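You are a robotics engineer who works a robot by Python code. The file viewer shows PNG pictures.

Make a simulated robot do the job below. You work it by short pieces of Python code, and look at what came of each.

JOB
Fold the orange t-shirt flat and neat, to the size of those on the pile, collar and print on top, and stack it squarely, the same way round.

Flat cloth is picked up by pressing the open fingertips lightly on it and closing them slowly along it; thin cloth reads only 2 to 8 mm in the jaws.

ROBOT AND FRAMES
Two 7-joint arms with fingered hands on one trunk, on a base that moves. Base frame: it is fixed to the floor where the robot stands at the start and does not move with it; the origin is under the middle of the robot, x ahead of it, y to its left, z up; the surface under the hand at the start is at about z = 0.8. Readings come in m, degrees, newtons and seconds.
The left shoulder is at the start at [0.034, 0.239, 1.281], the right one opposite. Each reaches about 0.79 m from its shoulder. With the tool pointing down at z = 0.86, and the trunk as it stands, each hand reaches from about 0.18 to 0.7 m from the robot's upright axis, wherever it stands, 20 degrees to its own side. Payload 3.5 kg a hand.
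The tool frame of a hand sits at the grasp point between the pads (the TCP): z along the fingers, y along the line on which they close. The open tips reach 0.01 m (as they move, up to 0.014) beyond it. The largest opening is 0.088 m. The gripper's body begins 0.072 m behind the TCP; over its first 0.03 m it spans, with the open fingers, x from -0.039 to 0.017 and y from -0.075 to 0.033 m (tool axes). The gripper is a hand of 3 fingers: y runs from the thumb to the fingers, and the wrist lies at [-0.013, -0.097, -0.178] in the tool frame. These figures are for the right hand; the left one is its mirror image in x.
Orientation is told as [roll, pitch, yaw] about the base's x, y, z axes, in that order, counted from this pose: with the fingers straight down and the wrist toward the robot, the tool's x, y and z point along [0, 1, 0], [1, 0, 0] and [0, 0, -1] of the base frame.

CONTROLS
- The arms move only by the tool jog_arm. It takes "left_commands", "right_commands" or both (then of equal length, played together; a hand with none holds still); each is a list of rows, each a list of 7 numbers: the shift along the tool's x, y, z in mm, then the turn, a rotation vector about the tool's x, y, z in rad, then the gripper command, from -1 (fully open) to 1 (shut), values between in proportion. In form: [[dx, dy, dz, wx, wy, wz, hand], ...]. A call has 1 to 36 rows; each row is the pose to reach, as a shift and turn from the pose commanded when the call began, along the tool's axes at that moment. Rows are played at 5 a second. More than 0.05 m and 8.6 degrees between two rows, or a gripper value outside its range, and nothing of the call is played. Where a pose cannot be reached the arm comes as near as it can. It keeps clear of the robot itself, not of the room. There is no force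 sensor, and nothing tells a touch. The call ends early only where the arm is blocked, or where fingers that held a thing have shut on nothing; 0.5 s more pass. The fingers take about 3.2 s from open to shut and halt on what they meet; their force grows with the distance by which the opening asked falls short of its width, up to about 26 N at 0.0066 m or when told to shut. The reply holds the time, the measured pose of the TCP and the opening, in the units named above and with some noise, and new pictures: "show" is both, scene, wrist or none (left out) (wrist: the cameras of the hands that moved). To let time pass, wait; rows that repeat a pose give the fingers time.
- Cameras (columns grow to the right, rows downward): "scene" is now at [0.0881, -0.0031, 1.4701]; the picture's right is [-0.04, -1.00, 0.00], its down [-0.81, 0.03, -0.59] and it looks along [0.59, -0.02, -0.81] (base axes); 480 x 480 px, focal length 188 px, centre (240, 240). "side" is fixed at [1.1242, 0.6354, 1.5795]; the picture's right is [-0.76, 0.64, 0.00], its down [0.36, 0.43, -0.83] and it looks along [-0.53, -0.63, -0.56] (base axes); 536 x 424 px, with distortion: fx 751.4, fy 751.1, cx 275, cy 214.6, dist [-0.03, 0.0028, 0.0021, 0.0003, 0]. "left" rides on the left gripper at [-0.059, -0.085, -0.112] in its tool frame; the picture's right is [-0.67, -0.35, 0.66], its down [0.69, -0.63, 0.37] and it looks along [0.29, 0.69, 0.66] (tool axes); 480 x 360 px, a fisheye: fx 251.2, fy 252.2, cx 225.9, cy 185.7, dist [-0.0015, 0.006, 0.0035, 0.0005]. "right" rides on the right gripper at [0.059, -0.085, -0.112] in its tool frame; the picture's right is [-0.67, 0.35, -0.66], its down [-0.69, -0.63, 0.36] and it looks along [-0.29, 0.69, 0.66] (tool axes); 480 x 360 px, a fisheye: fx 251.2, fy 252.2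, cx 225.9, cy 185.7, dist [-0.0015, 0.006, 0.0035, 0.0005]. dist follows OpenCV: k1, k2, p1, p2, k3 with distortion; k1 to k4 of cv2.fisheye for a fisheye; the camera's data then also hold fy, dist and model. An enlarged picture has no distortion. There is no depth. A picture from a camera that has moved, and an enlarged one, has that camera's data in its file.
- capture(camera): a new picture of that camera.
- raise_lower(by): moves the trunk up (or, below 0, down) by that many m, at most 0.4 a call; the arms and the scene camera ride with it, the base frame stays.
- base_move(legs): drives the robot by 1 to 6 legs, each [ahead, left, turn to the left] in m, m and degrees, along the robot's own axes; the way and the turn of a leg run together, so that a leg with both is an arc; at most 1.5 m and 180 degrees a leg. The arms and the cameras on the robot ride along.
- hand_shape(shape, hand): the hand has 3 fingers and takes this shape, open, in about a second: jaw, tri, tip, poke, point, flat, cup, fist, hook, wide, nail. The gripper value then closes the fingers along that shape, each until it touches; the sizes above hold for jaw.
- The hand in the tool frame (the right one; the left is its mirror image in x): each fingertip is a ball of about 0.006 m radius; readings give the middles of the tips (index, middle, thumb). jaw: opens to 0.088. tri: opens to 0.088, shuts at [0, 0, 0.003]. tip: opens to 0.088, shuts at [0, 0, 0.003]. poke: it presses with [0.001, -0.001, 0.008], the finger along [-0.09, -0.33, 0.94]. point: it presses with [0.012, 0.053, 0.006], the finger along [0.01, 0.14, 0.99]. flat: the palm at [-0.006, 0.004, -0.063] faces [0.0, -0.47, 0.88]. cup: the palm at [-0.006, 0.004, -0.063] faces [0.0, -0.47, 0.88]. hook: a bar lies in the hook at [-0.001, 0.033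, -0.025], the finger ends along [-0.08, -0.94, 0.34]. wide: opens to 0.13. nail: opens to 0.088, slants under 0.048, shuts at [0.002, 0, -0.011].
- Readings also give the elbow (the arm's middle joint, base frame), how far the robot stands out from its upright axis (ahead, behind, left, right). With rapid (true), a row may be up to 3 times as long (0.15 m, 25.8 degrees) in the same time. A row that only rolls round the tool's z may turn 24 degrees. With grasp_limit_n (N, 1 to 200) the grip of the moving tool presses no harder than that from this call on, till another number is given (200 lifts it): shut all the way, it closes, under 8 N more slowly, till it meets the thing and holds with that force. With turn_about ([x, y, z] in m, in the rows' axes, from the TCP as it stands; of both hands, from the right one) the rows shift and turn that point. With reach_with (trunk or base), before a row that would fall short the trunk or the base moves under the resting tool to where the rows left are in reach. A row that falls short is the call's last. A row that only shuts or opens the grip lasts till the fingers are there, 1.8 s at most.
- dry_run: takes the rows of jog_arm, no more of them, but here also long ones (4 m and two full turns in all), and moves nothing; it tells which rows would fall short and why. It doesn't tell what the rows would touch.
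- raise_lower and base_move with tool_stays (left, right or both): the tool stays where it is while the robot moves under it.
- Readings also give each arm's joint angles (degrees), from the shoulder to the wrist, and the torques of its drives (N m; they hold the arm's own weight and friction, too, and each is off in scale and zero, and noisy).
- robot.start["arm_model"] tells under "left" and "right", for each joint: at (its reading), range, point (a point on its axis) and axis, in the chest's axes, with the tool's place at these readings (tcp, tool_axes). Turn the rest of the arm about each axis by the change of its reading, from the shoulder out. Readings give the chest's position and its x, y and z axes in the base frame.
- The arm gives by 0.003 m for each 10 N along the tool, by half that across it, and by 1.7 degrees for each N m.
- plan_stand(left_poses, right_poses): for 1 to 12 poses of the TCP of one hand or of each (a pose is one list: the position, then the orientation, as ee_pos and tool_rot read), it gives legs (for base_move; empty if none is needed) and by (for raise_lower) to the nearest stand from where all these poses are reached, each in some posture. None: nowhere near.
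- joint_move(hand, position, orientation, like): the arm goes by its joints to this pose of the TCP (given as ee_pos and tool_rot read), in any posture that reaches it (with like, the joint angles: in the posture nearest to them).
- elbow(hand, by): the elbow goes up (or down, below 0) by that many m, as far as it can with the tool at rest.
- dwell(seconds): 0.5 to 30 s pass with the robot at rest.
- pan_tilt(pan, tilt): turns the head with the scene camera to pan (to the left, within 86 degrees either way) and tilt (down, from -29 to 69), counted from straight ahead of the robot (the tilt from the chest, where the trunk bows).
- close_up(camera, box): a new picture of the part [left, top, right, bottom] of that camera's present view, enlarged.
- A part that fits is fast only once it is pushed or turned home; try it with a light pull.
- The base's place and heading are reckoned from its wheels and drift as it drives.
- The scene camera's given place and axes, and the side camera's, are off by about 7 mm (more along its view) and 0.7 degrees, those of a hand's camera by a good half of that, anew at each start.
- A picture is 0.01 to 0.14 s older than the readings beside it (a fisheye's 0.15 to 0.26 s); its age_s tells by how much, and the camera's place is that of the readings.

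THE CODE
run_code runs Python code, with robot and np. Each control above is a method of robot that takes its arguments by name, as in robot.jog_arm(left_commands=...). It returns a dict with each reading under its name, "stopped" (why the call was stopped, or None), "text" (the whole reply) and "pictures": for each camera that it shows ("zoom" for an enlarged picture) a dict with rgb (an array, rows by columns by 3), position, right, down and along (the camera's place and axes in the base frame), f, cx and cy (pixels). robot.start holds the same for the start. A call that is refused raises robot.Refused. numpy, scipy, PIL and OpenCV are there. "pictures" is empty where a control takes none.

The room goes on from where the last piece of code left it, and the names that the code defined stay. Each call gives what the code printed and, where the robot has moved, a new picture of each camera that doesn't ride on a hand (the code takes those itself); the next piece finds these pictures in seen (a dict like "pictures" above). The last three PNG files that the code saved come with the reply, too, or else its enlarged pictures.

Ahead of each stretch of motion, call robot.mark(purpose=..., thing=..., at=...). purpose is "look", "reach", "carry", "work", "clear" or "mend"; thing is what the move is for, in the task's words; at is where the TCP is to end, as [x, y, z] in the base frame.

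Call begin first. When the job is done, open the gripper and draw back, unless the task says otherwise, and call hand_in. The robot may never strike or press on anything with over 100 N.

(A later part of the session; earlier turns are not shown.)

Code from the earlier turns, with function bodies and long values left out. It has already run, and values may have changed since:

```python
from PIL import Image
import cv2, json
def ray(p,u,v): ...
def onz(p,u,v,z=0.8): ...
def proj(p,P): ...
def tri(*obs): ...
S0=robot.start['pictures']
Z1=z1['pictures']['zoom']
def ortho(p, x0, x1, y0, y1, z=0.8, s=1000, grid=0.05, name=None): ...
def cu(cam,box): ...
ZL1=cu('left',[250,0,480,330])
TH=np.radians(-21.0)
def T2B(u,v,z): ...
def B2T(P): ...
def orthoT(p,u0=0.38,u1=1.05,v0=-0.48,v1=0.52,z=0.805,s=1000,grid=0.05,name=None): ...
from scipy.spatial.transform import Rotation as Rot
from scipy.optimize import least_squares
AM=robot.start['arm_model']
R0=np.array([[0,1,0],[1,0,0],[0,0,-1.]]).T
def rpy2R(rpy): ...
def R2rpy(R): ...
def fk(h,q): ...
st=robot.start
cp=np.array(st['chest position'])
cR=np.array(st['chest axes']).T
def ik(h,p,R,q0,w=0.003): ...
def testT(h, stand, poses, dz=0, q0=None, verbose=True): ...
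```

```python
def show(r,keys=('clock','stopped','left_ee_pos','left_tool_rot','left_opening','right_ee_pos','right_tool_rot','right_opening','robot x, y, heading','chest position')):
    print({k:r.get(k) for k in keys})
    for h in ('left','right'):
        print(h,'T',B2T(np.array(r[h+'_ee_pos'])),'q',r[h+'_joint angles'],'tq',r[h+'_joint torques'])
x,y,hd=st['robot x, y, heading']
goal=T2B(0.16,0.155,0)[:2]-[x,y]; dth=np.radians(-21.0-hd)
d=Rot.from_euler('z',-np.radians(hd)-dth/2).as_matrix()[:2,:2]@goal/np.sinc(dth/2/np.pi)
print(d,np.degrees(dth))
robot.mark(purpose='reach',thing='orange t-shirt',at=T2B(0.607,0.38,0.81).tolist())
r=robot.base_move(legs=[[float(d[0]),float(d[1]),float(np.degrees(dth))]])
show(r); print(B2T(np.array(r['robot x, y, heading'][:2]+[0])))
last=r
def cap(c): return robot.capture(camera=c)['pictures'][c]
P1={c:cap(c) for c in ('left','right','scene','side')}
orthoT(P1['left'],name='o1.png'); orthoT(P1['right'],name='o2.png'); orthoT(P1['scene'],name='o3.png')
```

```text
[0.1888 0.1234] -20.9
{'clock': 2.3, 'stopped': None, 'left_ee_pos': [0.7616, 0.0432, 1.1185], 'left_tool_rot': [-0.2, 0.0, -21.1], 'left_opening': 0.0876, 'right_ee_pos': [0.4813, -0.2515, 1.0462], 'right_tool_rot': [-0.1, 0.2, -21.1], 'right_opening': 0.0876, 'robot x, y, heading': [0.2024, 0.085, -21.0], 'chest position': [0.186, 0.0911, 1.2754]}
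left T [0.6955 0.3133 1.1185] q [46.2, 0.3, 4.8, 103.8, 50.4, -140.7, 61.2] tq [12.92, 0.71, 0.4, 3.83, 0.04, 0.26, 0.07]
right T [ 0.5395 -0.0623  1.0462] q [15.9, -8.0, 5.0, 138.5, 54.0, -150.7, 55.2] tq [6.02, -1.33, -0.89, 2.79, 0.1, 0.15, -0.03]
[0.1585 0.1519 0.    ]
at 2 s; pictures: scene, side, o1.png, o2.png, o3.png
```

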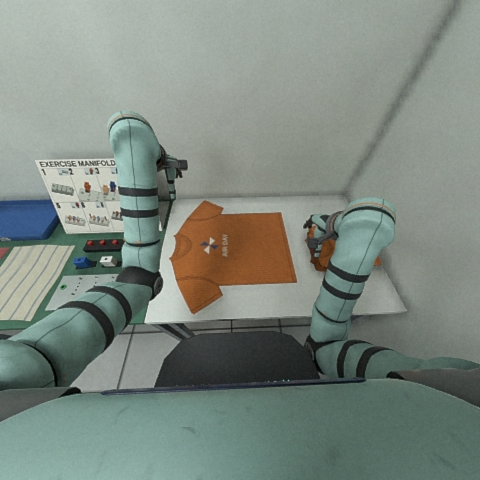

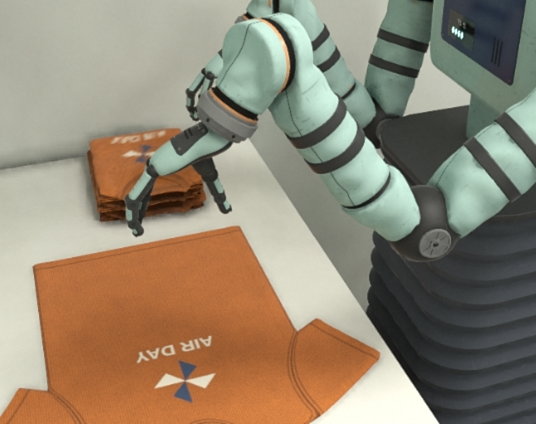

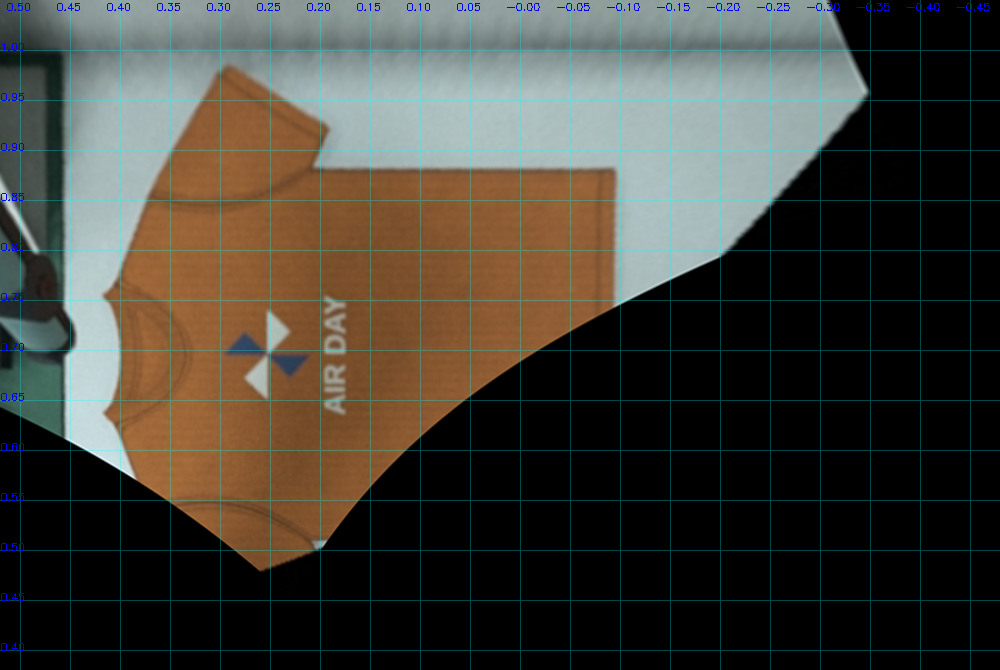

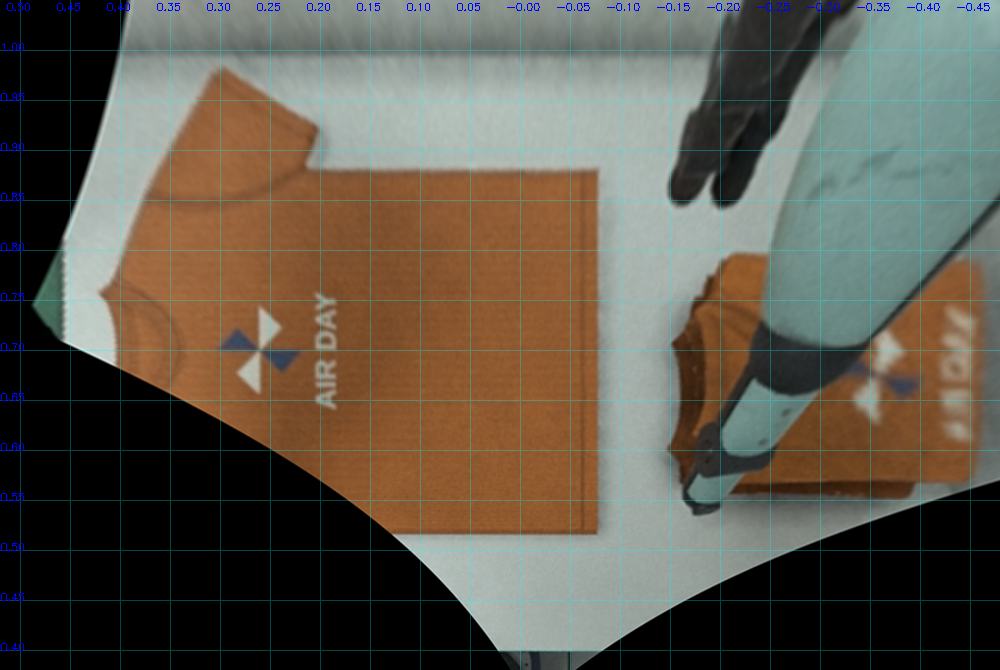

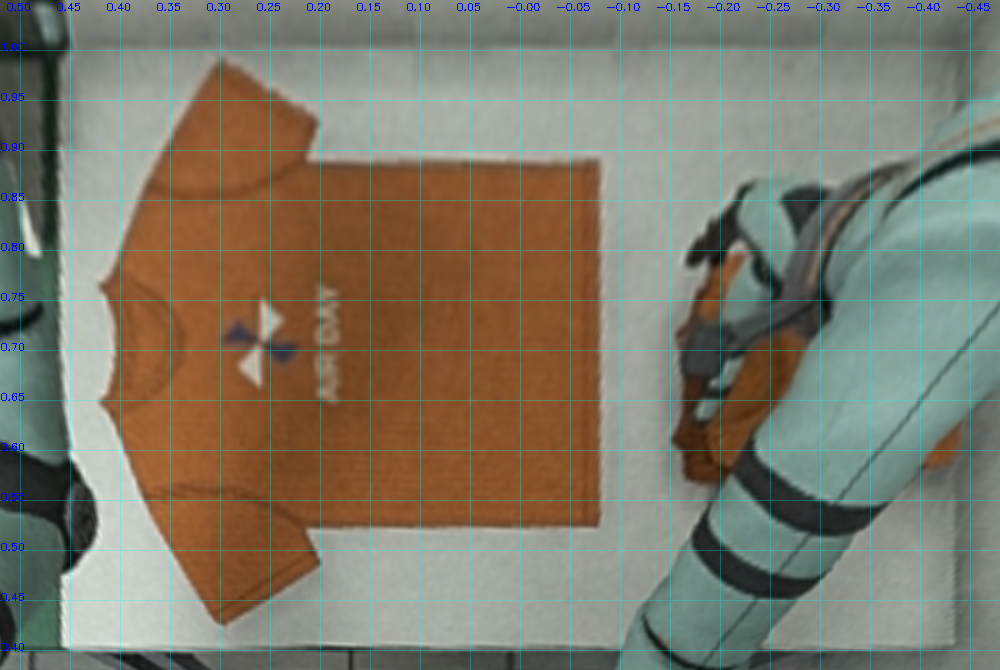

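```python
RT=Rot.from_euler('z',TH).as_matrix()
CMD={}; GR={'left':-1.0,'right':-1.0}
def sync(r,hands=('left','right')):
    for h in hands: CMD[h]=(np.array(r[h+'_ee_pos'],float),rpy2R(r[h+'_tool_rot']))
def gval(op): return float(np.clip(1-2*op/0.088,-1,1))
def cur(h):
    p,R=CMD[h]; return np.r_[B2T(p),R2rpy(RT.T@R),GR[h]]
def rows_of(h,W):
    p0,Rc=CMD[h]; rows=[]
    for w in W:
        p=T2B(*w[:3]); R=RT@rpy2R(w[3:6])
        rows.append([float(x) for x in np.r_[Rc.T@(p-p0)*1000,Rot.from_matrix(Rc.T@R).as_rotvec(),np.clip(w[6],-1,1)]])
    return rows
def line(a,b,n,ease=True):
    a=np.array(a,float);b=np.array(b,float); t=np.arange(1,n+1)/n
    if ease: t=0.5*t+0.5*(3*t*t-2*t**3)
    return [a+(b-a)*s for s in t]
def play(L=None,R=None,dry=False,**kw):
    global last
    a={}
    if L is not None: a['left_commands']=rows_of('left',L)
    if R is not None: a['right_commands']=rows_of('right',R)
    if dry:
        r=robot.dry_run(**a); print(r['text']); return r
    r=robot.jog_arm(**a,**kw); last=r
    for h,W in (('left',L),('right',R)):
        if W is not None:
            w=W[-1]; CMD[h]=(T2B(*w[:3]),RT@rpy2R(w[3:6])); GR[h]=float(w[6])
    rep(r); return r
def tips(r,h):
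    return B2T(np.array(r[h+'_ee_pos'])+np.array(r[h+'_fingertips'])@rpy2R(r[h+'_tool_rot']).T)
def rep(r):
    print('t',r['clock'],'stopped',r['stopped'])
    if r['stopped'] or 'short' in r['text']: print(r['text'])
    for h in ('left','right'):
        m=B2T(np.array(r[h+'_ee_pos']))
        print(h,'T',m,'d(mm)',((m-cur(h)[:3])*1000).round(1),'rpy',R2rpy(RT.T@rpy2R(r[h+'_tool_rot'])).round(1),'open',r[h+'_opening'],'tq',r[h+'_joint torques'])
        print('    tips',r[h+'_fingertips'],'q',r[h+'_joint angles'])
sync(last)
g=gval(0.055)
L=line(cur('left'),[0.602,0.368,0.845,0,0,0,g],9); R=line(cur('right'),[0.602,-0.058,0.845,0,0,0,g],9)
play(L,R,dry=True)
robot.mark(purpose='reach',thing='orange t-shirt',at=T2B(0.602,0.368,0.812).tolist())
r=play(L,R)
P2={c:cap(c) for c in ('left','right','scene','side')}
def both(P,name='w.png'):
    Image.fromarray(np.hstack([P['left']['rgb'],P['right']['rgb']])).resize((1536,576),Image.LANCZOS).save(name)
both(P2)
orthoT(P2['left'],name='o1.png'); orthoT(P2['right'],name='o2.png')
```

```text
every row is in reach
left fingertips at the last pose, as now bent (base frame): [[0.737, 0.106, 0.845], [0.742, 0.118, 0.844], [0.646, 0.146, 0.846]]
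right fingertips at the last pose, as now bent (base frame): [[0.587, -0.282, 0.845], [0.583, -0.296, 0.844], [0.493, -0.252, 0.846]]
t 5.1 stopped None
left T [0.6011 0.3674 0.847 ] d(mm) [-0.9 -0.6  2. ] rpy [-0.2 -0.1 -0.1] open 0.056 tq [7.71, 3.15, 2.12, 5.23, -0.01, 0.27, -0.01]
    tips [[-0.0051, 0.034, 0.0041], [0.0088, 0.0322, 0.0028], [-0.0004, -0.0339, 0.0029]] q [8.1, 23.0, -20.0, 103.9, 30.0, -79.6, 50.9]
right T [ 0.6    -0.0579  0.847 ] d(mm) [-2.   0.1  2. ] rpy [-0.1  0.2 -0.1] open 0.0549 tq [6.73, 1.35, 2.12, 4.17, -0.06, 0.27, -0.01]
    tips [[0.0051, 0.0329, 0.0035], [-0.0086, 0.0327, 0.0024], [0.0003, -0.0339, 0.0022]] q [7.7, 19.0, -18.1, 103.7, 28.3, -81.3, 48.5]
at 5 s; pictures: scene, side, w.png, o1.png, o2.png
```

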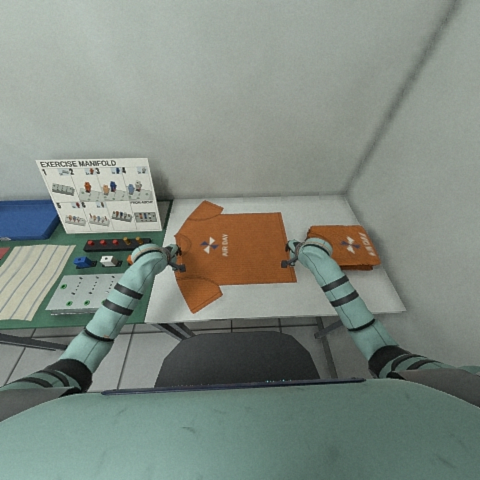

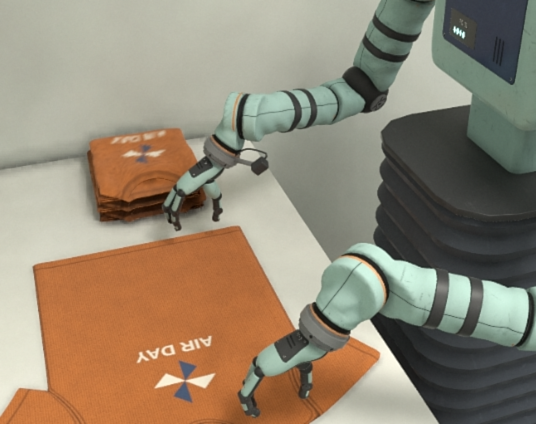

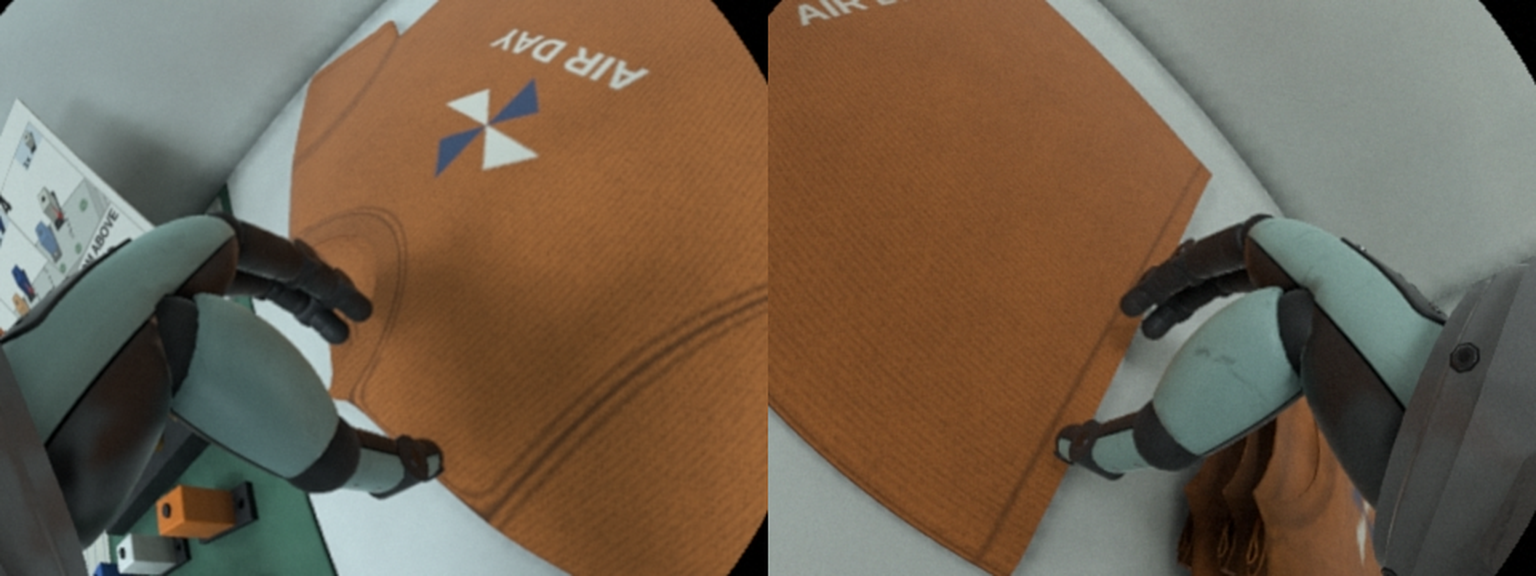

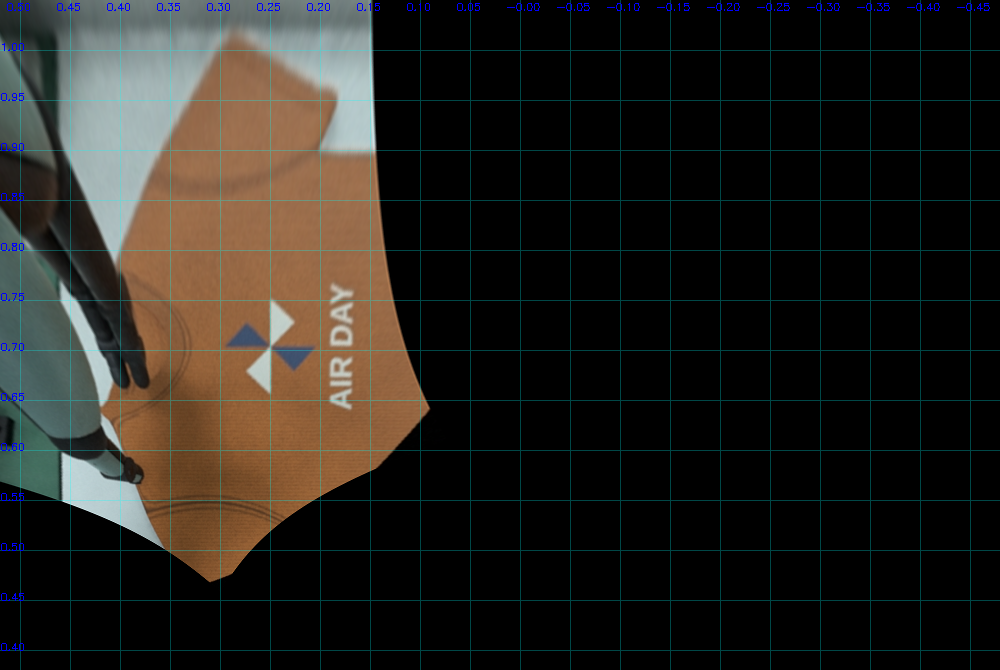

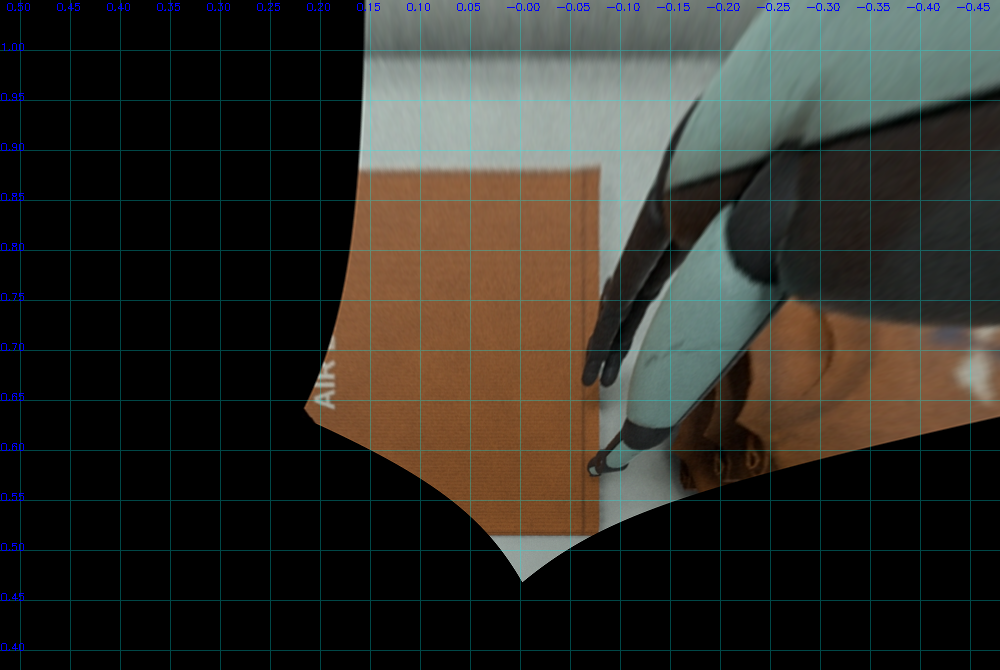

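```python
ZP=cu('scene',[295,210,395,290])
ZS=cu('scene',[165,190,305,330])
LM={'logo':(0.700,0.255),'hemfar':(0.882,-0.080),'hemnear':(0.517,-0.080),'pitfar':(0.882,0.212),'pitnear':(0.517,0.212),'slfar':(0.925,0.198),'tipfar':(0.985,0.295),'tipnear':(0.418,0.297),'slnear':(0.48,0.198),'colnear':(0.64,0.42),'colfar':(0.758,0.42),'textA':(0.65,0.188),'textY':(0.748,0.188)}
def patch(p,c,hw,z=0.805):
    return orthoT(p,c[0]-hw-1e-6,c[0]+hw,c[1]-hw-1e-6,c[1]+hw,z=z,s=2000,grid=0)
def feat(im):
    im=im.astype(np.float32); s=im.sum(2)+1; return cv2.GaussianBlur((im[...,0]-im[...,2])/s,(0,0),2)
views={'L0':(S0['left'],'left',0),'L1':(P1['left'],'left',1),'L2':(P2['left'],'left',1),'R0':(S0['right'],'right',0),'R1':(P1['right'],'right',1),'R2':(P2['right'],'right',1),'S0':(Z1,'scene',0),'S1':(ZS,'scene',1),'D':(S0['side'],'side',0)}
obs=[]
for n,c in LM.items():
    t=feat(patch(Z1,(c[0]+0.006,c[1]+0.006),0.018))
    for vn,(p,cam,k) in views.items():
        im=patch(p,c,0.045)
        res=cv2.matchTemplate(feat(im),t,cv2.TM_CCOEFF_NORMED); _,mx,_,loc=cv2.minMaxLoc(res)
        sub=im[loc[1]:loc[1]+t.shape[0],loc[0]:loc[0]+t.shape[1]]
        if mx<0.93 or (sub.sum(2)<60).mean()>0.01: continue
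        q=(c[0]+0.045-loc[1]/2000-0.018,c[1]+0.045-loc[0]/2000-0.018)
        obs.append((n,vn,proj(p,T2B(q[0],q[1],0.805))[0])); print(n,vn,np.round(q,4),round(mx,2),end=' | ')
    print()
```

```text
logo L0 [0.7015 0.2485] 0.98 | logo L1 [0.694 0.247] 0.99 | logo L2 [0.702 0.244] 1.0 | logo R0 [0.6985 0.2585] 0.96 | logo R1 [0.698  0.2545] 0.98 | logo S0 [0.706 0.261] 1.0 | logo S1 [0.705  0.2535] 1.0 | logo D [0.6975 0.256 ] 0.99 | 
hemfar L0 [ 0.8855 -0.094 ] 0.99 | hemfar L1 [ 0.8785 -0.0965] 0.99 | hemfar R1 [ 0.877 -0.079] 0.99 | hemfar R2 [ 0.8795 -0.081 ] 0.99 | hemfar S0 [ 0.888 -0.074] 1.0 | hemfar S1 [ 0.887 -0.082] 1.0 | hemfar D [ 0.878 -0.078] 0.99 | 
hemnear R0 [ 0.516  -0.0745] 1.0 | hemnear R1 [ 0.515  -0.0775] 1.0 | hemnear S0 [ 0.523 -0.074] 1.0 | hemnear S1 [ 0.522  -0.0805] 1.0 | hemnear D [ 0.519  -0.0745] 0.99 | 
pitfar L0 [0.8865 0.206 ] 0.99 | pitfar L1 [0.88  0.203] 0.99 | pitfar L2 [0.8955 0.1975] 0.99 | pitfar R0 [0.8775 0.215 ] 0.96 | pitfar R1 [0.879 0.211] 0.98 | pitfar S0 [0.888 0.218] 1.0 | pitfar S1 [0.8875 0.2095] 1.0 | pitfar D [0.8795 0.2135] 0.99 | 
pitnear L0 [0.516  0.2075] 1.0 | pitnear R0 [0.517  0.2165] 1.0 | pitnear S0 [0.523 0.218] 1.0 | pitnear S1 [0.5225 0.2115] 1.0 | pitnear D [0.5195 0.218 ] 1.0 | 
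slfar L0 [0.9325 0.1905] 0.99 | slfar L1 [0.9225 0.1885] 0.99 | slfar L2 [0.952  0.1785] 0.98 | slfar R0 [0.9225 0.203 ] 0.98 | slfar R1 [0.9215 0.1985] 0.99 | slfar S0 [0.931 0.204] 1.0 | slfar S1 [0.93  0.196] 1.0 | slfar D [0.9195 0.199 ] 0.99 | 
tipfar L0 [0.9925 0.2875] 0.98 | tipfar L1 [0.984 0.286] 1.0 | tipfar L2 [1.012 0.281] 0.96 | tipfar R0 [0.98   0.2965] 0.98 | tipfar R1 [0.9805 0.2925] 0.99 | tipfar S0 [0.991 0.301] 1.0 | tipfar S1 [0.99  0.293] 1.0 | 
tipnear L0 [0.4165 0.293 ] 1.0 | tipnear R0 [0.419  0.2995] 0.99 | tipnear S0 [0.424 0.303] 1.0 | tipnear S1 [0.4245 0.2975] 1.0 | tipnear D [0.42  0.301] 1.0 | 
slnear L0 [0.479 0.193] 0.98 | slnear R0 [0.48   0.2025] 0.99 | slnear S0 [0.486 0.204] 1.0 | slnear S1 [0.4865 0.198 ] 0.99 | slnear D [0.48   0.2025] 0.98 | 
colnear L0 [0.6415 0.416 ] 1.0 | colnear L1 [0.6355 0.4135] 1.0 | colnear L2 [0.6385 0.4185] 0.99 | colnear R0 [0.6385 0.42  ] 0.99 | colnear S0 [0.646 0.426] 1.0 | 
colfar L0 [0.7615 0.415 ] 0.99 | colfar L1 [0.755 0.413] 1.0 | colfar R0 [0.755  0.4195] 0.98 | colfar R1 [0.757  0.4165] 0.99 | colfar S0 [0.764 0.426] 1.0 | colfar S1 [0.764  0.4185] 1.0 | 
textA L0 [0.65  0.181] 0.97 | textA L1 [0.6425 0.1795] 0.99 | textA L2 [0.6485 0.1735] 0.98 | textA R0 [0.6485 0.192 ] 0.96 | textA R1 [0.648  0.1885] 0.99 | textA R2 [0.648  0.1895] 0.99 | textA S0 [0.656 0.194] 1.0 | textA S1 [0.655 0.187] 0.99 | textA D [0.648  0.1905] 0.99 | 
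textY L0 [0.751  0.1795] 0.96 | textY L1 [0.7425 0.1785] 0.99 | textY L2 [0.7535 0.1715] 0.98 | textY R0 [0.7465 0.191 ] 0.94 | textY R1 [0.746  0.1875] 0.97 | textY S0 [0.754 0.194] 1.0 | textY S1 [0.753  0.1865] 0.99 | textY D [0.745  0.1895] 0.99 |
at 5 s; pictures: 028_zoom.png, 029_zoom.png
```

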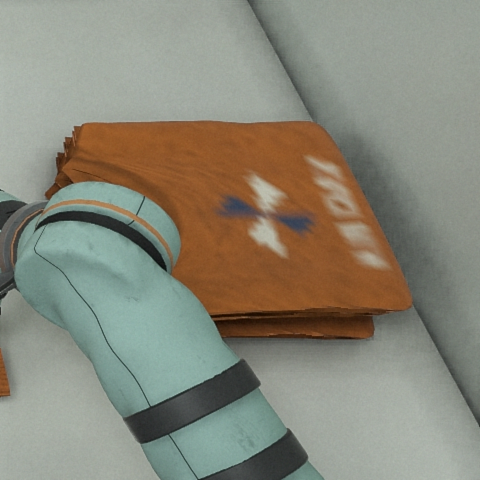

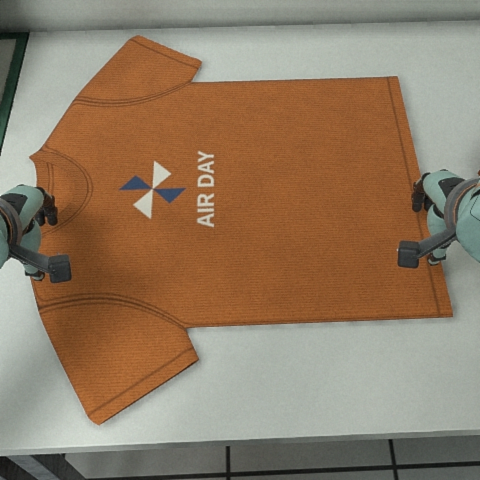

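```python
cams=['left','right','scene','side']; names=list(LM)
def corr(p,d,base=None):
    q=dict(p); M=np.stack([p['right'],p['down'],p['along']],1)
    q['position']=p['position']+M@d[:3]; M=M@Rot.from_rotvec(d[3:]).as_matrix()
    if base is not None:
        Rb=Rot.from_euler('z',base[2]).as_matrix(); c=np.array([0.2,0.085,0])
        q['position']=Rb@(q['position']-c)+c+[base[0],base[1],0]; M=Rb@M
    q['right'],q['down'],q['along']=M.T
    return q
def unpack(x): return {c:x[6*i:6*i+6] for i,c in enumerate(cams)},x[24:27],x[27],x[28:].reshape(-1,3)
def res(x):
    D,b,zc,X=unpack(x); out=[]
    cv={vn:corr(p,D[cam],b if k==0 else None) for vn,(p,cam,k) in views.items()}
    for n,vn,uv in obs:
        P=X[names.index(n)]; p=cv[vn]; sg=0.6 if vn[0] in 'LR' else 0.8
        out+=list((proj(p,T2B(P[0],P[1],zc+P[2]))[0]-uv)/sg)
    for c in cams:
        s=(0.003,0.006) if c in('left','right') else (0.006,0.01)
        out+=list(D[c][:3]/s[0])+list(D[c][3:]/s[1])
    out+=list(b/[0.005,0.005,0.01])+list(X[:,2]/0.002)
    return np.array(out)
x0=np.r_[np.zeros(27),0.805,np.array([[*LM[n],0] for n in names]).ravel()]
sol=least_squares(res,x0,loss='soft_l1',x_scale=0.01); DC,b,zc,X=unpack(sol.x)
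cov=np.linalg.inv(sol.jac.T@sol.jac)
print('rms',np.sqrt((sol.fun**2).mean()),'zc',zc,'+-',np.sqrt(cov[27,27]),'base',b); print(DC)
for n,P in zip(names,X): print(n,P)
for h in ('left','right'):
    im=cv2.resize(P2[h]['rgb'],None,fx=3,fy=3,interpolation=cv2.INTER_CUBIC)
    tp=np.array(last[h+'_ee_pos'])+np.array(last[h+'_fingertips'])@rpy2R(last[h+'_tool_rot']).T
    for p,col in ((P2[h],(255,0,0)),(corr(P2[h],DC[h]),(0,255,0))):
        for uv in proj(p,tp): cv2.circle(im,tuple(int(round(a*3)) for a in uv),int(3*251*0.006/0.16),col,1)
    Image.fromarray(im[450:1000,450:1000]).save(h+'.png')
```

```text
rms 0.44152130426783104 zc 0.8082343509648591 +- 0.002864821447346321 base [ 0.     -0.0013 -0.0033]
{'left': array([-0.0007,  0.0001,  0.0079, -0.0095,  0.0014,  0.003 ]), 'right': array([ 0.0016,  0.001 , -0.0022,  0.0001, -0.0015, -0.0014]), 'scene': array([-0.0012,  0.004 , -0.001 , -0.0033,  0.0023,  0.0005]), 'side': array([-0.0012, -0.0012,  0.002 ,  0.0027,  0.0032, -0.0032])}
logo [0.6945 0.2522 0.0004]
hemfar [ 0.8732 -0.0801  0.0005]
hemnear [ 0.5133 -0.0784  0.0001]
pitfar [ 0.8756  0.2095 -0.0009]
pitnear [ 0.515   0.2116 -0.0012]
slfar [0.9155 0.1957 0.0014]
tipfar [0.975  0.29   0.0005]
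tipnear [ 0.4172  0.296  -0.0006]
slnear [0.478  0.1976 0.0001]
colnear [ 0.6364  0.4163 -0.0005]
colfar [ 0.7538  0.4154 -0.001 ]
textA [0.6446 0.1864 0.0006]
textY [0.7418 0.1855 0.0005]
at 5 s; pictures: left.png, right.png
```

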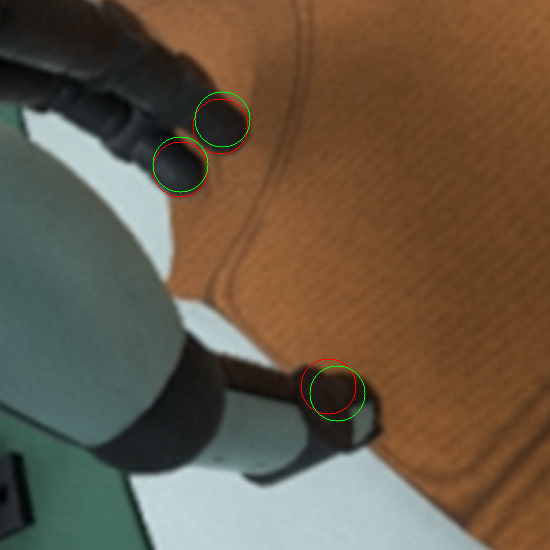

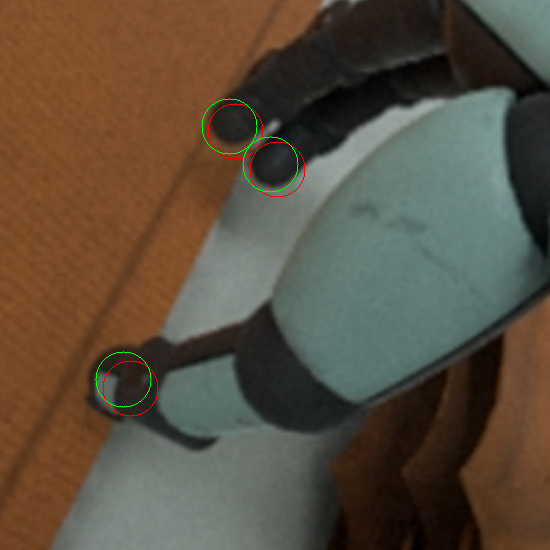

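```python
def capc(c): return corr(cap(c),DC[c])
def cuc(c,box): return corr(cu(c,box),DC[c])
L=line(cur('left'),[0.601,0.366,0.812,0,0,0,g],5); R=line(cur('right'),[0.602,-0.058,0.812,0,0,0,g],5)
r=play(L,R)
def handzoom(name='w.png'):
    ims=[]
    for h,bx in (('left',(130,130,350,350)),('right',(130,130,350,350))):
        p=cap(h); ims.append(cv2.resize(p['rgb'][bx[1]:bx[3],bx[0]:bx[2]],None,fx=3,fy=3,interpolation=cv2.INTER_CUBIC))
    Image.fromarray(np.hstack(ims)).save(name)
def sidezoom(P,hw=45):
    uv=proj(corr(S0['side'],DC['side']),T2B(*P))[0]
    b=[max(0,uv[0]-hw*1.25),max(0,uv[1]-hw),min(536,uv[0]+hw*1.25),min(424,uv[1]+hw)]
    return cuc('side',[int(x) for x in b])
handzoom()
A=sidezoom((0.6,-0.058,0.82)); Image.fromarray(A['rgb']).save('a.png')
```

```text
t 6.5 stopped None
left T [0.5999 0.3654 0.8136] d(mm) [-1.1 -0.6  1.6] rpy [-0.1 -0.1 -0.1] open 0.056 tq [8.16, 3.38, 2.89, 4.91, 0.0, 0.36, 0.0]
    tips [[-0.0051, 0.034, 0.0041], [0.0088, 0.0322, 0.0028], [-0.0004, -0.0339, 0.0029]] q [7.9, 23.0, -22.7, 98.2, 25.7, -72.0, 50.5]
right T [ 0.6    -0.058   0.8137] d(mm) [-2.  -0.   1.7] rpy [-0.   0.2 -0.1] open 0.0552 tq [6.11, 1.75, 1.97, 4.41, -0.12, 0.3, -0.02]
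    tips [[0.0051, 0.0329, 0.0035], [-0.0086, 0.0327, 0.0024], [0.0003, -0.0339, 0.0022]] q [7.3, 18.9, -20.0, 97.8, 24.4, -73.4, 47.2]
at 6 s; pictures: scene, side, w.png, a.png
```

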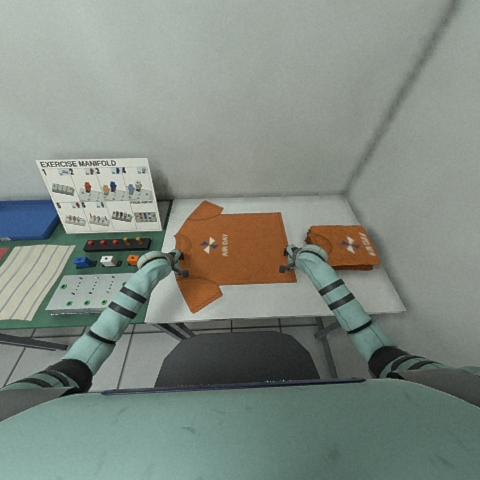

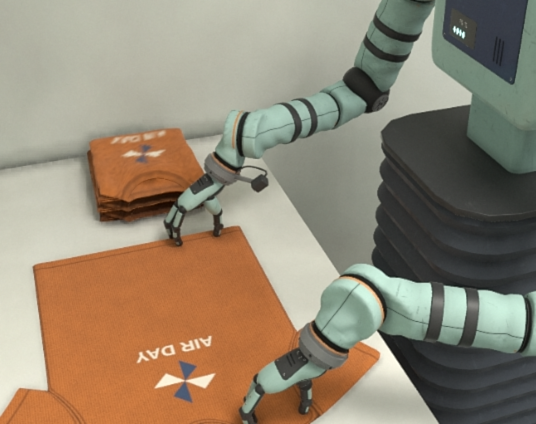

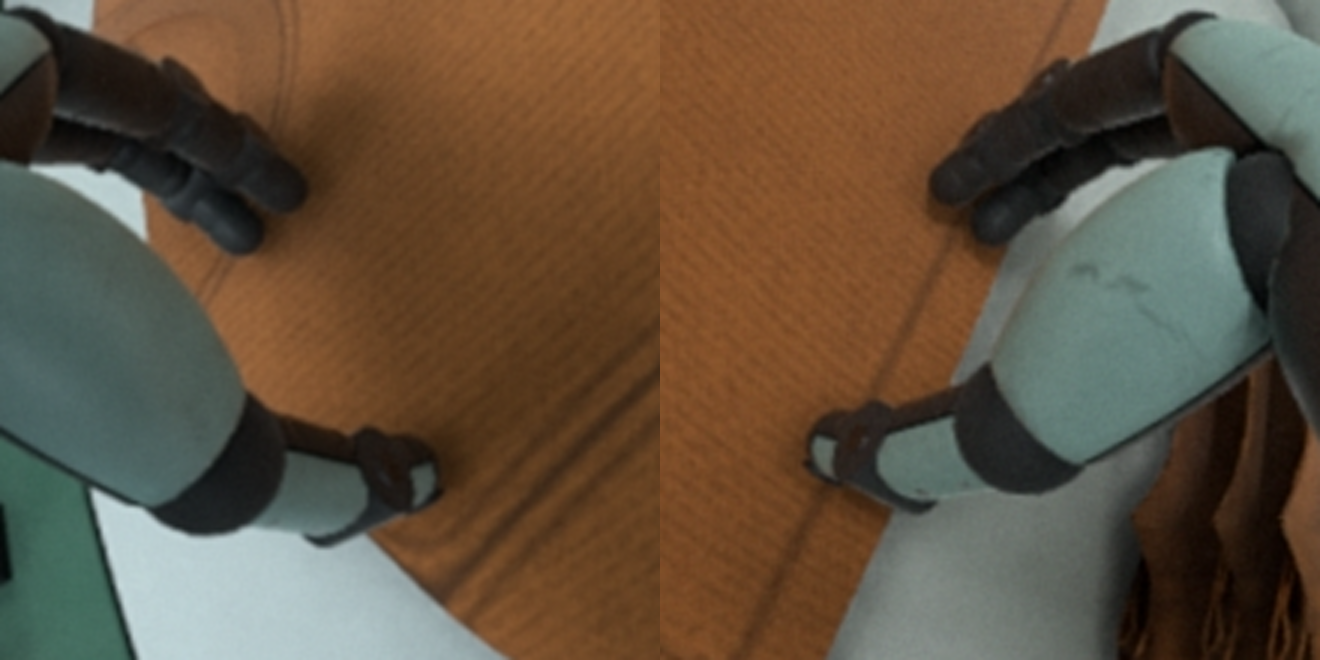

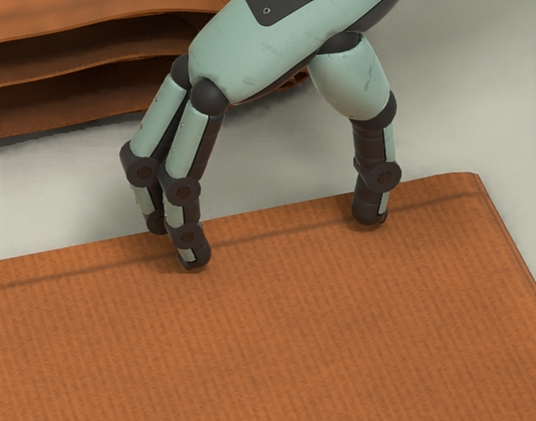

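```python
L=line(cur('left'),[0.601,0.366,0.808,0,0,0,g],2); R=line(cur('right'),[0.602,-0.058,0.808,0,0,0,g],2)
r=play(L,R)
handzoom()
A=sidezoom((0.6,-0.058,0.82)); Image.fromarray(A['rgb']).save('a.png')
```

```text
t 7.3 stopped None
left T [0.5999 0.3651 0.8123] d(mm) [-1.1 -0.9  4.3] rpy [-0.2 -0.4 -0.1] open 0.0549 tq [5.5, 2.4, 1.49, 2.72, 0.17, -0.15, -0.02]
    tips [[-0.0054, 0.034, 0.003], [0.0088, 0.0322, 0.0028], [-0.0004, -0.0339, 0.0029]] q [7.9, 23.0, -22.8, 97.8, 25.3, -71.2, 50.4]
right T [ 0.6001 -0.0581  0.8111] d(mm) [-1.9 -0.1  3.1] rpy [-0.1  0.  -0.1] open 0.0552 tq [4.59, 2.01, 1.51, 3.5, 0.05, -0.01, -0.01]
    tips [[0.0051, 0.0329, 0.0035], [-0.0086, 0.0327, 0.0024], [0.0003, -0.0339, 0.0022]] q [7.4, 18.9, -20.2, 97.1, 23.9, -72.5, 47.0]
at 7 s; pictures: scene, side, w.png, a.png
```

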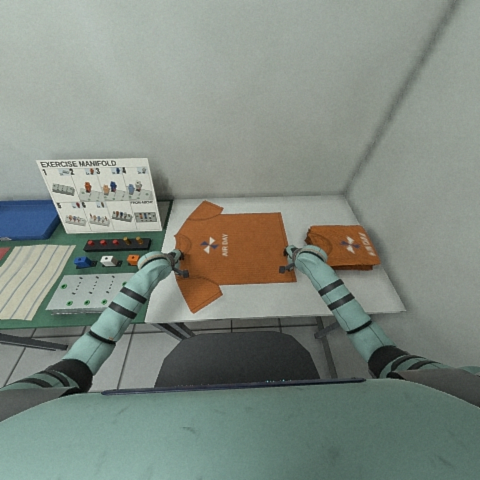

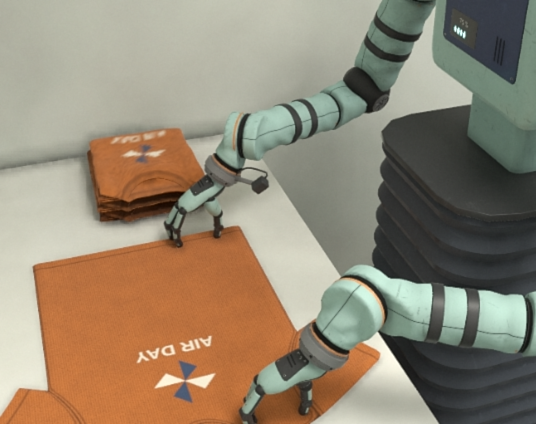

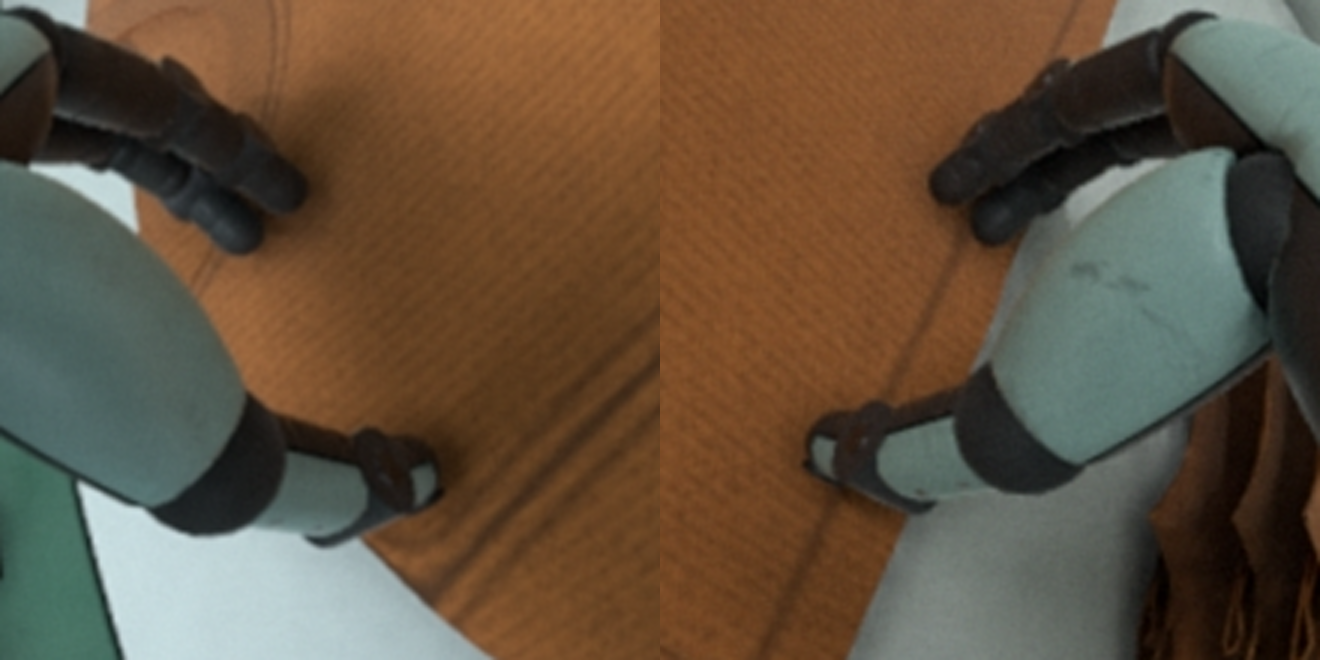

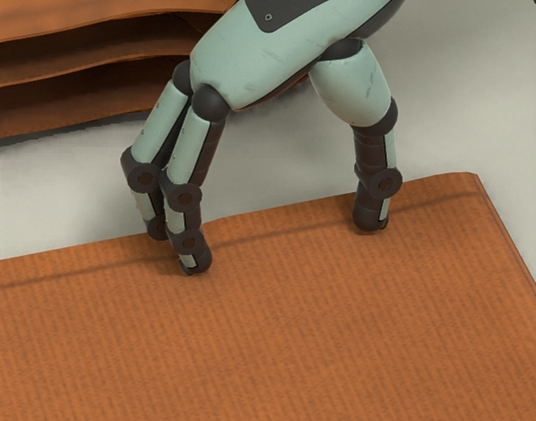

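```python
robot.mark(purpose='work',thing='orange t-shirt',at=T2B(0.601,0.366,0.81).tolist())
L=line(cur('left'),[0.601,0.366,0.808,0,0,0,1],13,ease=False); R=line(cur('right'),[0.602,-0.058,0.807,0,0,0,1],13,ease=False)
r=play(L,R)
handzoom()
A=sidezoom((0.6,-0.058,0.82)); Image.fromarray(A['rgb']).save('a.png')
ZS=cuc('scene',[165,190,305,330]); Image.fromarray(ZS['rgb']).save('b.png')
```

```text
t 14.6 stopped None
left T [0.5997 0.3644 0.8118] d(mm) [-1.3 -1.6  3.8] rpy [-0.2 -0.2 -0.2] open 0.0056 tq [5.97, 3.28, 2.69, 3.19, -0.13, -0.12, -0.04]
    tips [[-0.0046, 0.0077, 0.0017], [0.0097, 0.0065, 0.002], [-0.0004, -0.0056, 0.0006]] q [7.9, 22.9, -22.9, 97.7, 25.4, -71.3, 50.3]
right T [ 0.6001 -0.0585  0.8104] d(mm) [-1.9 -0.5  3.4] rpy [ 0.   0.1 -0.1] open 0.0076 tq [5.19, 1.38, 1.45, 3.35, 0.11, 0.11, -0.03]
    tips [[0.0084, 0.0093, 0.0031], [-0.0088, 0.0097, 0.0028], [0.0031, -0.0036, 0.0005]] q [7.4, 18.9, -20.1, 97.0, 24.0, -72.5, 47.0]
at 15 s; pictures: scene, side, w.png, a.png, b.png
```

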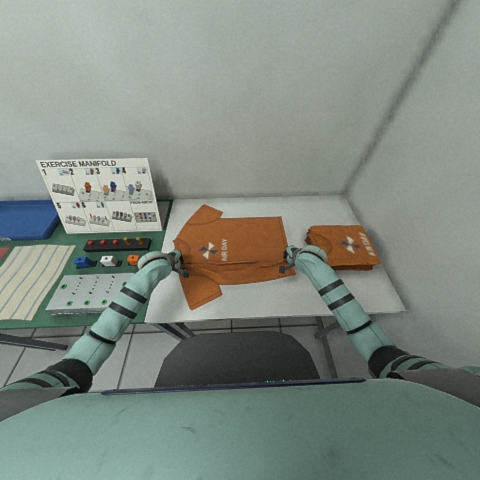

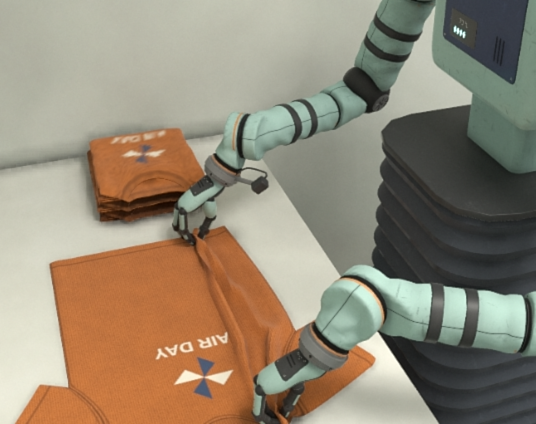

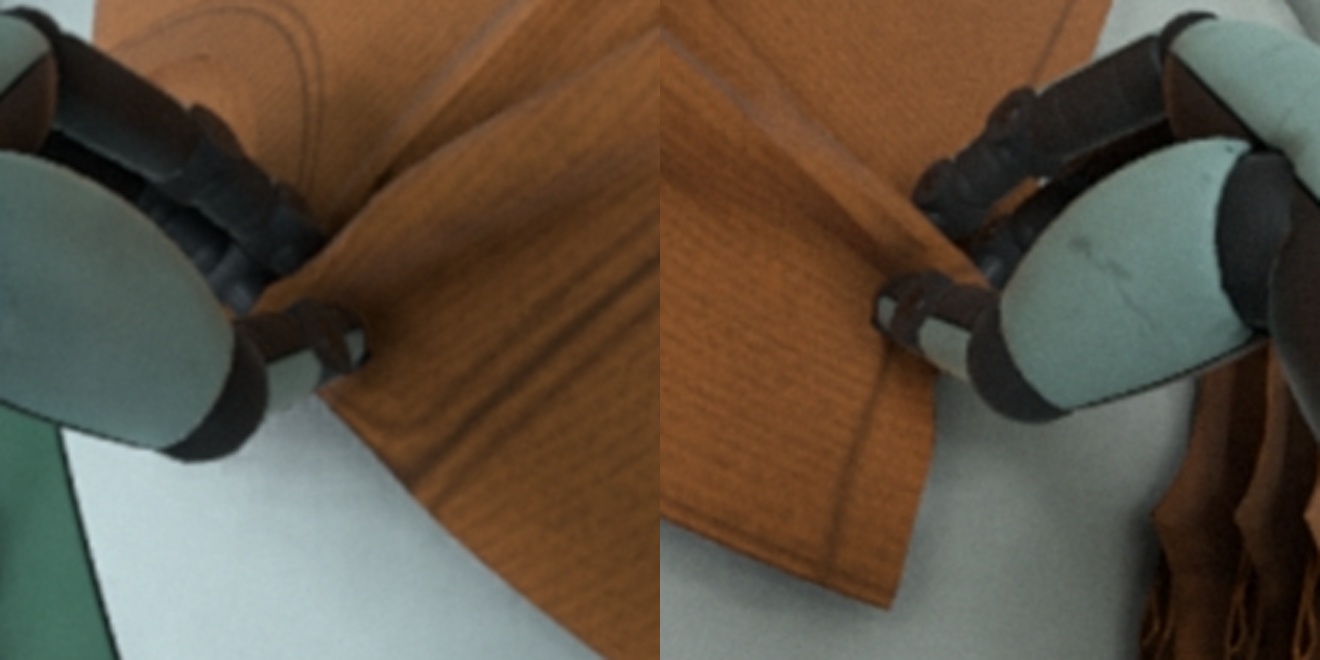

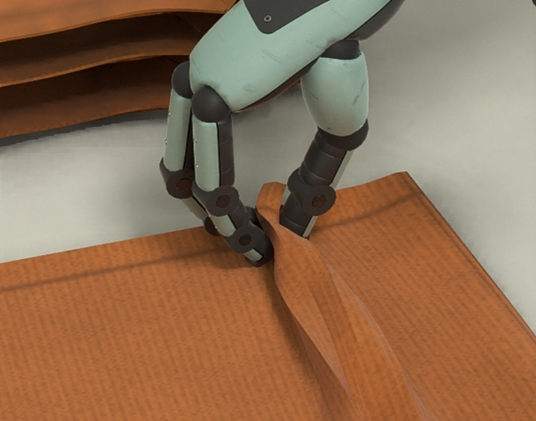

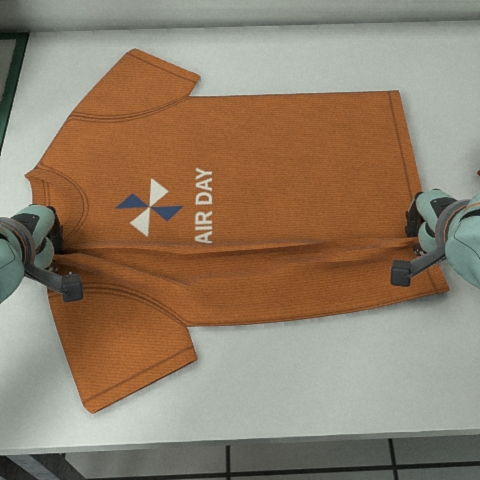

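```python
from scipy.interpolate import CubicSpline, PchipInterpolator
def path(pts,n,ease=True):
    pts=np.array(pts,float); d=np.r_[0,np.cumsum(np.linalg.norm(np.diff(pts[:,:3],axis=0),axis=1)+0.001*np.linalg.norm(np.diff(pts[:,3:6],axis=0),axis=1)+1e-6)]
    t=np.arange(1,n+1)/n
    if ease: t=0.5*t+0.5*(3*t*t-2*t**3)
    return list(PchipInterpolator(d/d[-1],pts)(t))
def pair(seq,n,ease=True):
    # seq rows: u,z,pitch,vL,vR,g
    L=path([cur('left')]+[[s[0],s[3],s[1],0,s[2],0,s[5]] for s in seq],n,ease)
    R=path([cur('right')]+[[s[0],s[4],s[1],0,s[2],0,s[5]] for s in seq],n,ease)
    return L,R
L,R=pair([(0.612,0.84,0,0.367,-0.060,1),(0.67,0.92,0,0.368,-0.061,1),(0.76,0.985,0,0.368,-0.061,1)],14)
robot.mark(purpose='work',thing='orange t-shirt',at=T2B(0.76,0.368,0.985).tolist())
r=play(L,R)
def look(box=(150,160,320,330)):
    global PW,ZS,ZD
    PW={c:capc(c) for c in ('left','right')}; both(PW)
    ZS=cuc('scene',list(box)); Image.fromarray(ZS['rgb']).resize((800,800),Image.LANCZOS).save('b.png')
    ZD=cuc('side',[0,130,380,424]); Image.fromarray(ZD['rgb']).resize((1072,842),Image.LANCZOS).save('a.png')
look()
```

```text
t 18.1 stopped None
left T [0.7587 0.3669 0.9876] d(mm) [-1.3 -1.1  2.6] rpy [-0.2 -0.1 -0.2] open 0.0031 tq [14.45, 4.56, 2.9, 4.91, -0.2, 0.3, -0.02]
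    tips [[-0.0059, 0.0072, 0.0031], [0.0097, 0.0065, 0.002], [-0.0016, -0.0066, 0.001]] q [40.2, 21.2, -11.8, 82.0, 45.6, -94.1, 48.2]
right T [ 0.7587 -0.0613  0.9871] d(mm) [-1.3 -0.3  2.1] rpy [-0.  -0.1 -0. ] open 0.0045 tq [12.4, 3.44, 2.34, 4.19, -0.25, 0.26, 0.01]
    tips [[0.0051, 0.0096, 0.003], [-0.0095, 0.0078, 0.0031], [0.0025, -0.0026, 0.0009]] q [40.1, 18.1, -9.3, 81.6, 42.9, -95.0, 46.4]
at 20 s; pictures: scene, side, w.png, b.png, a.png
```

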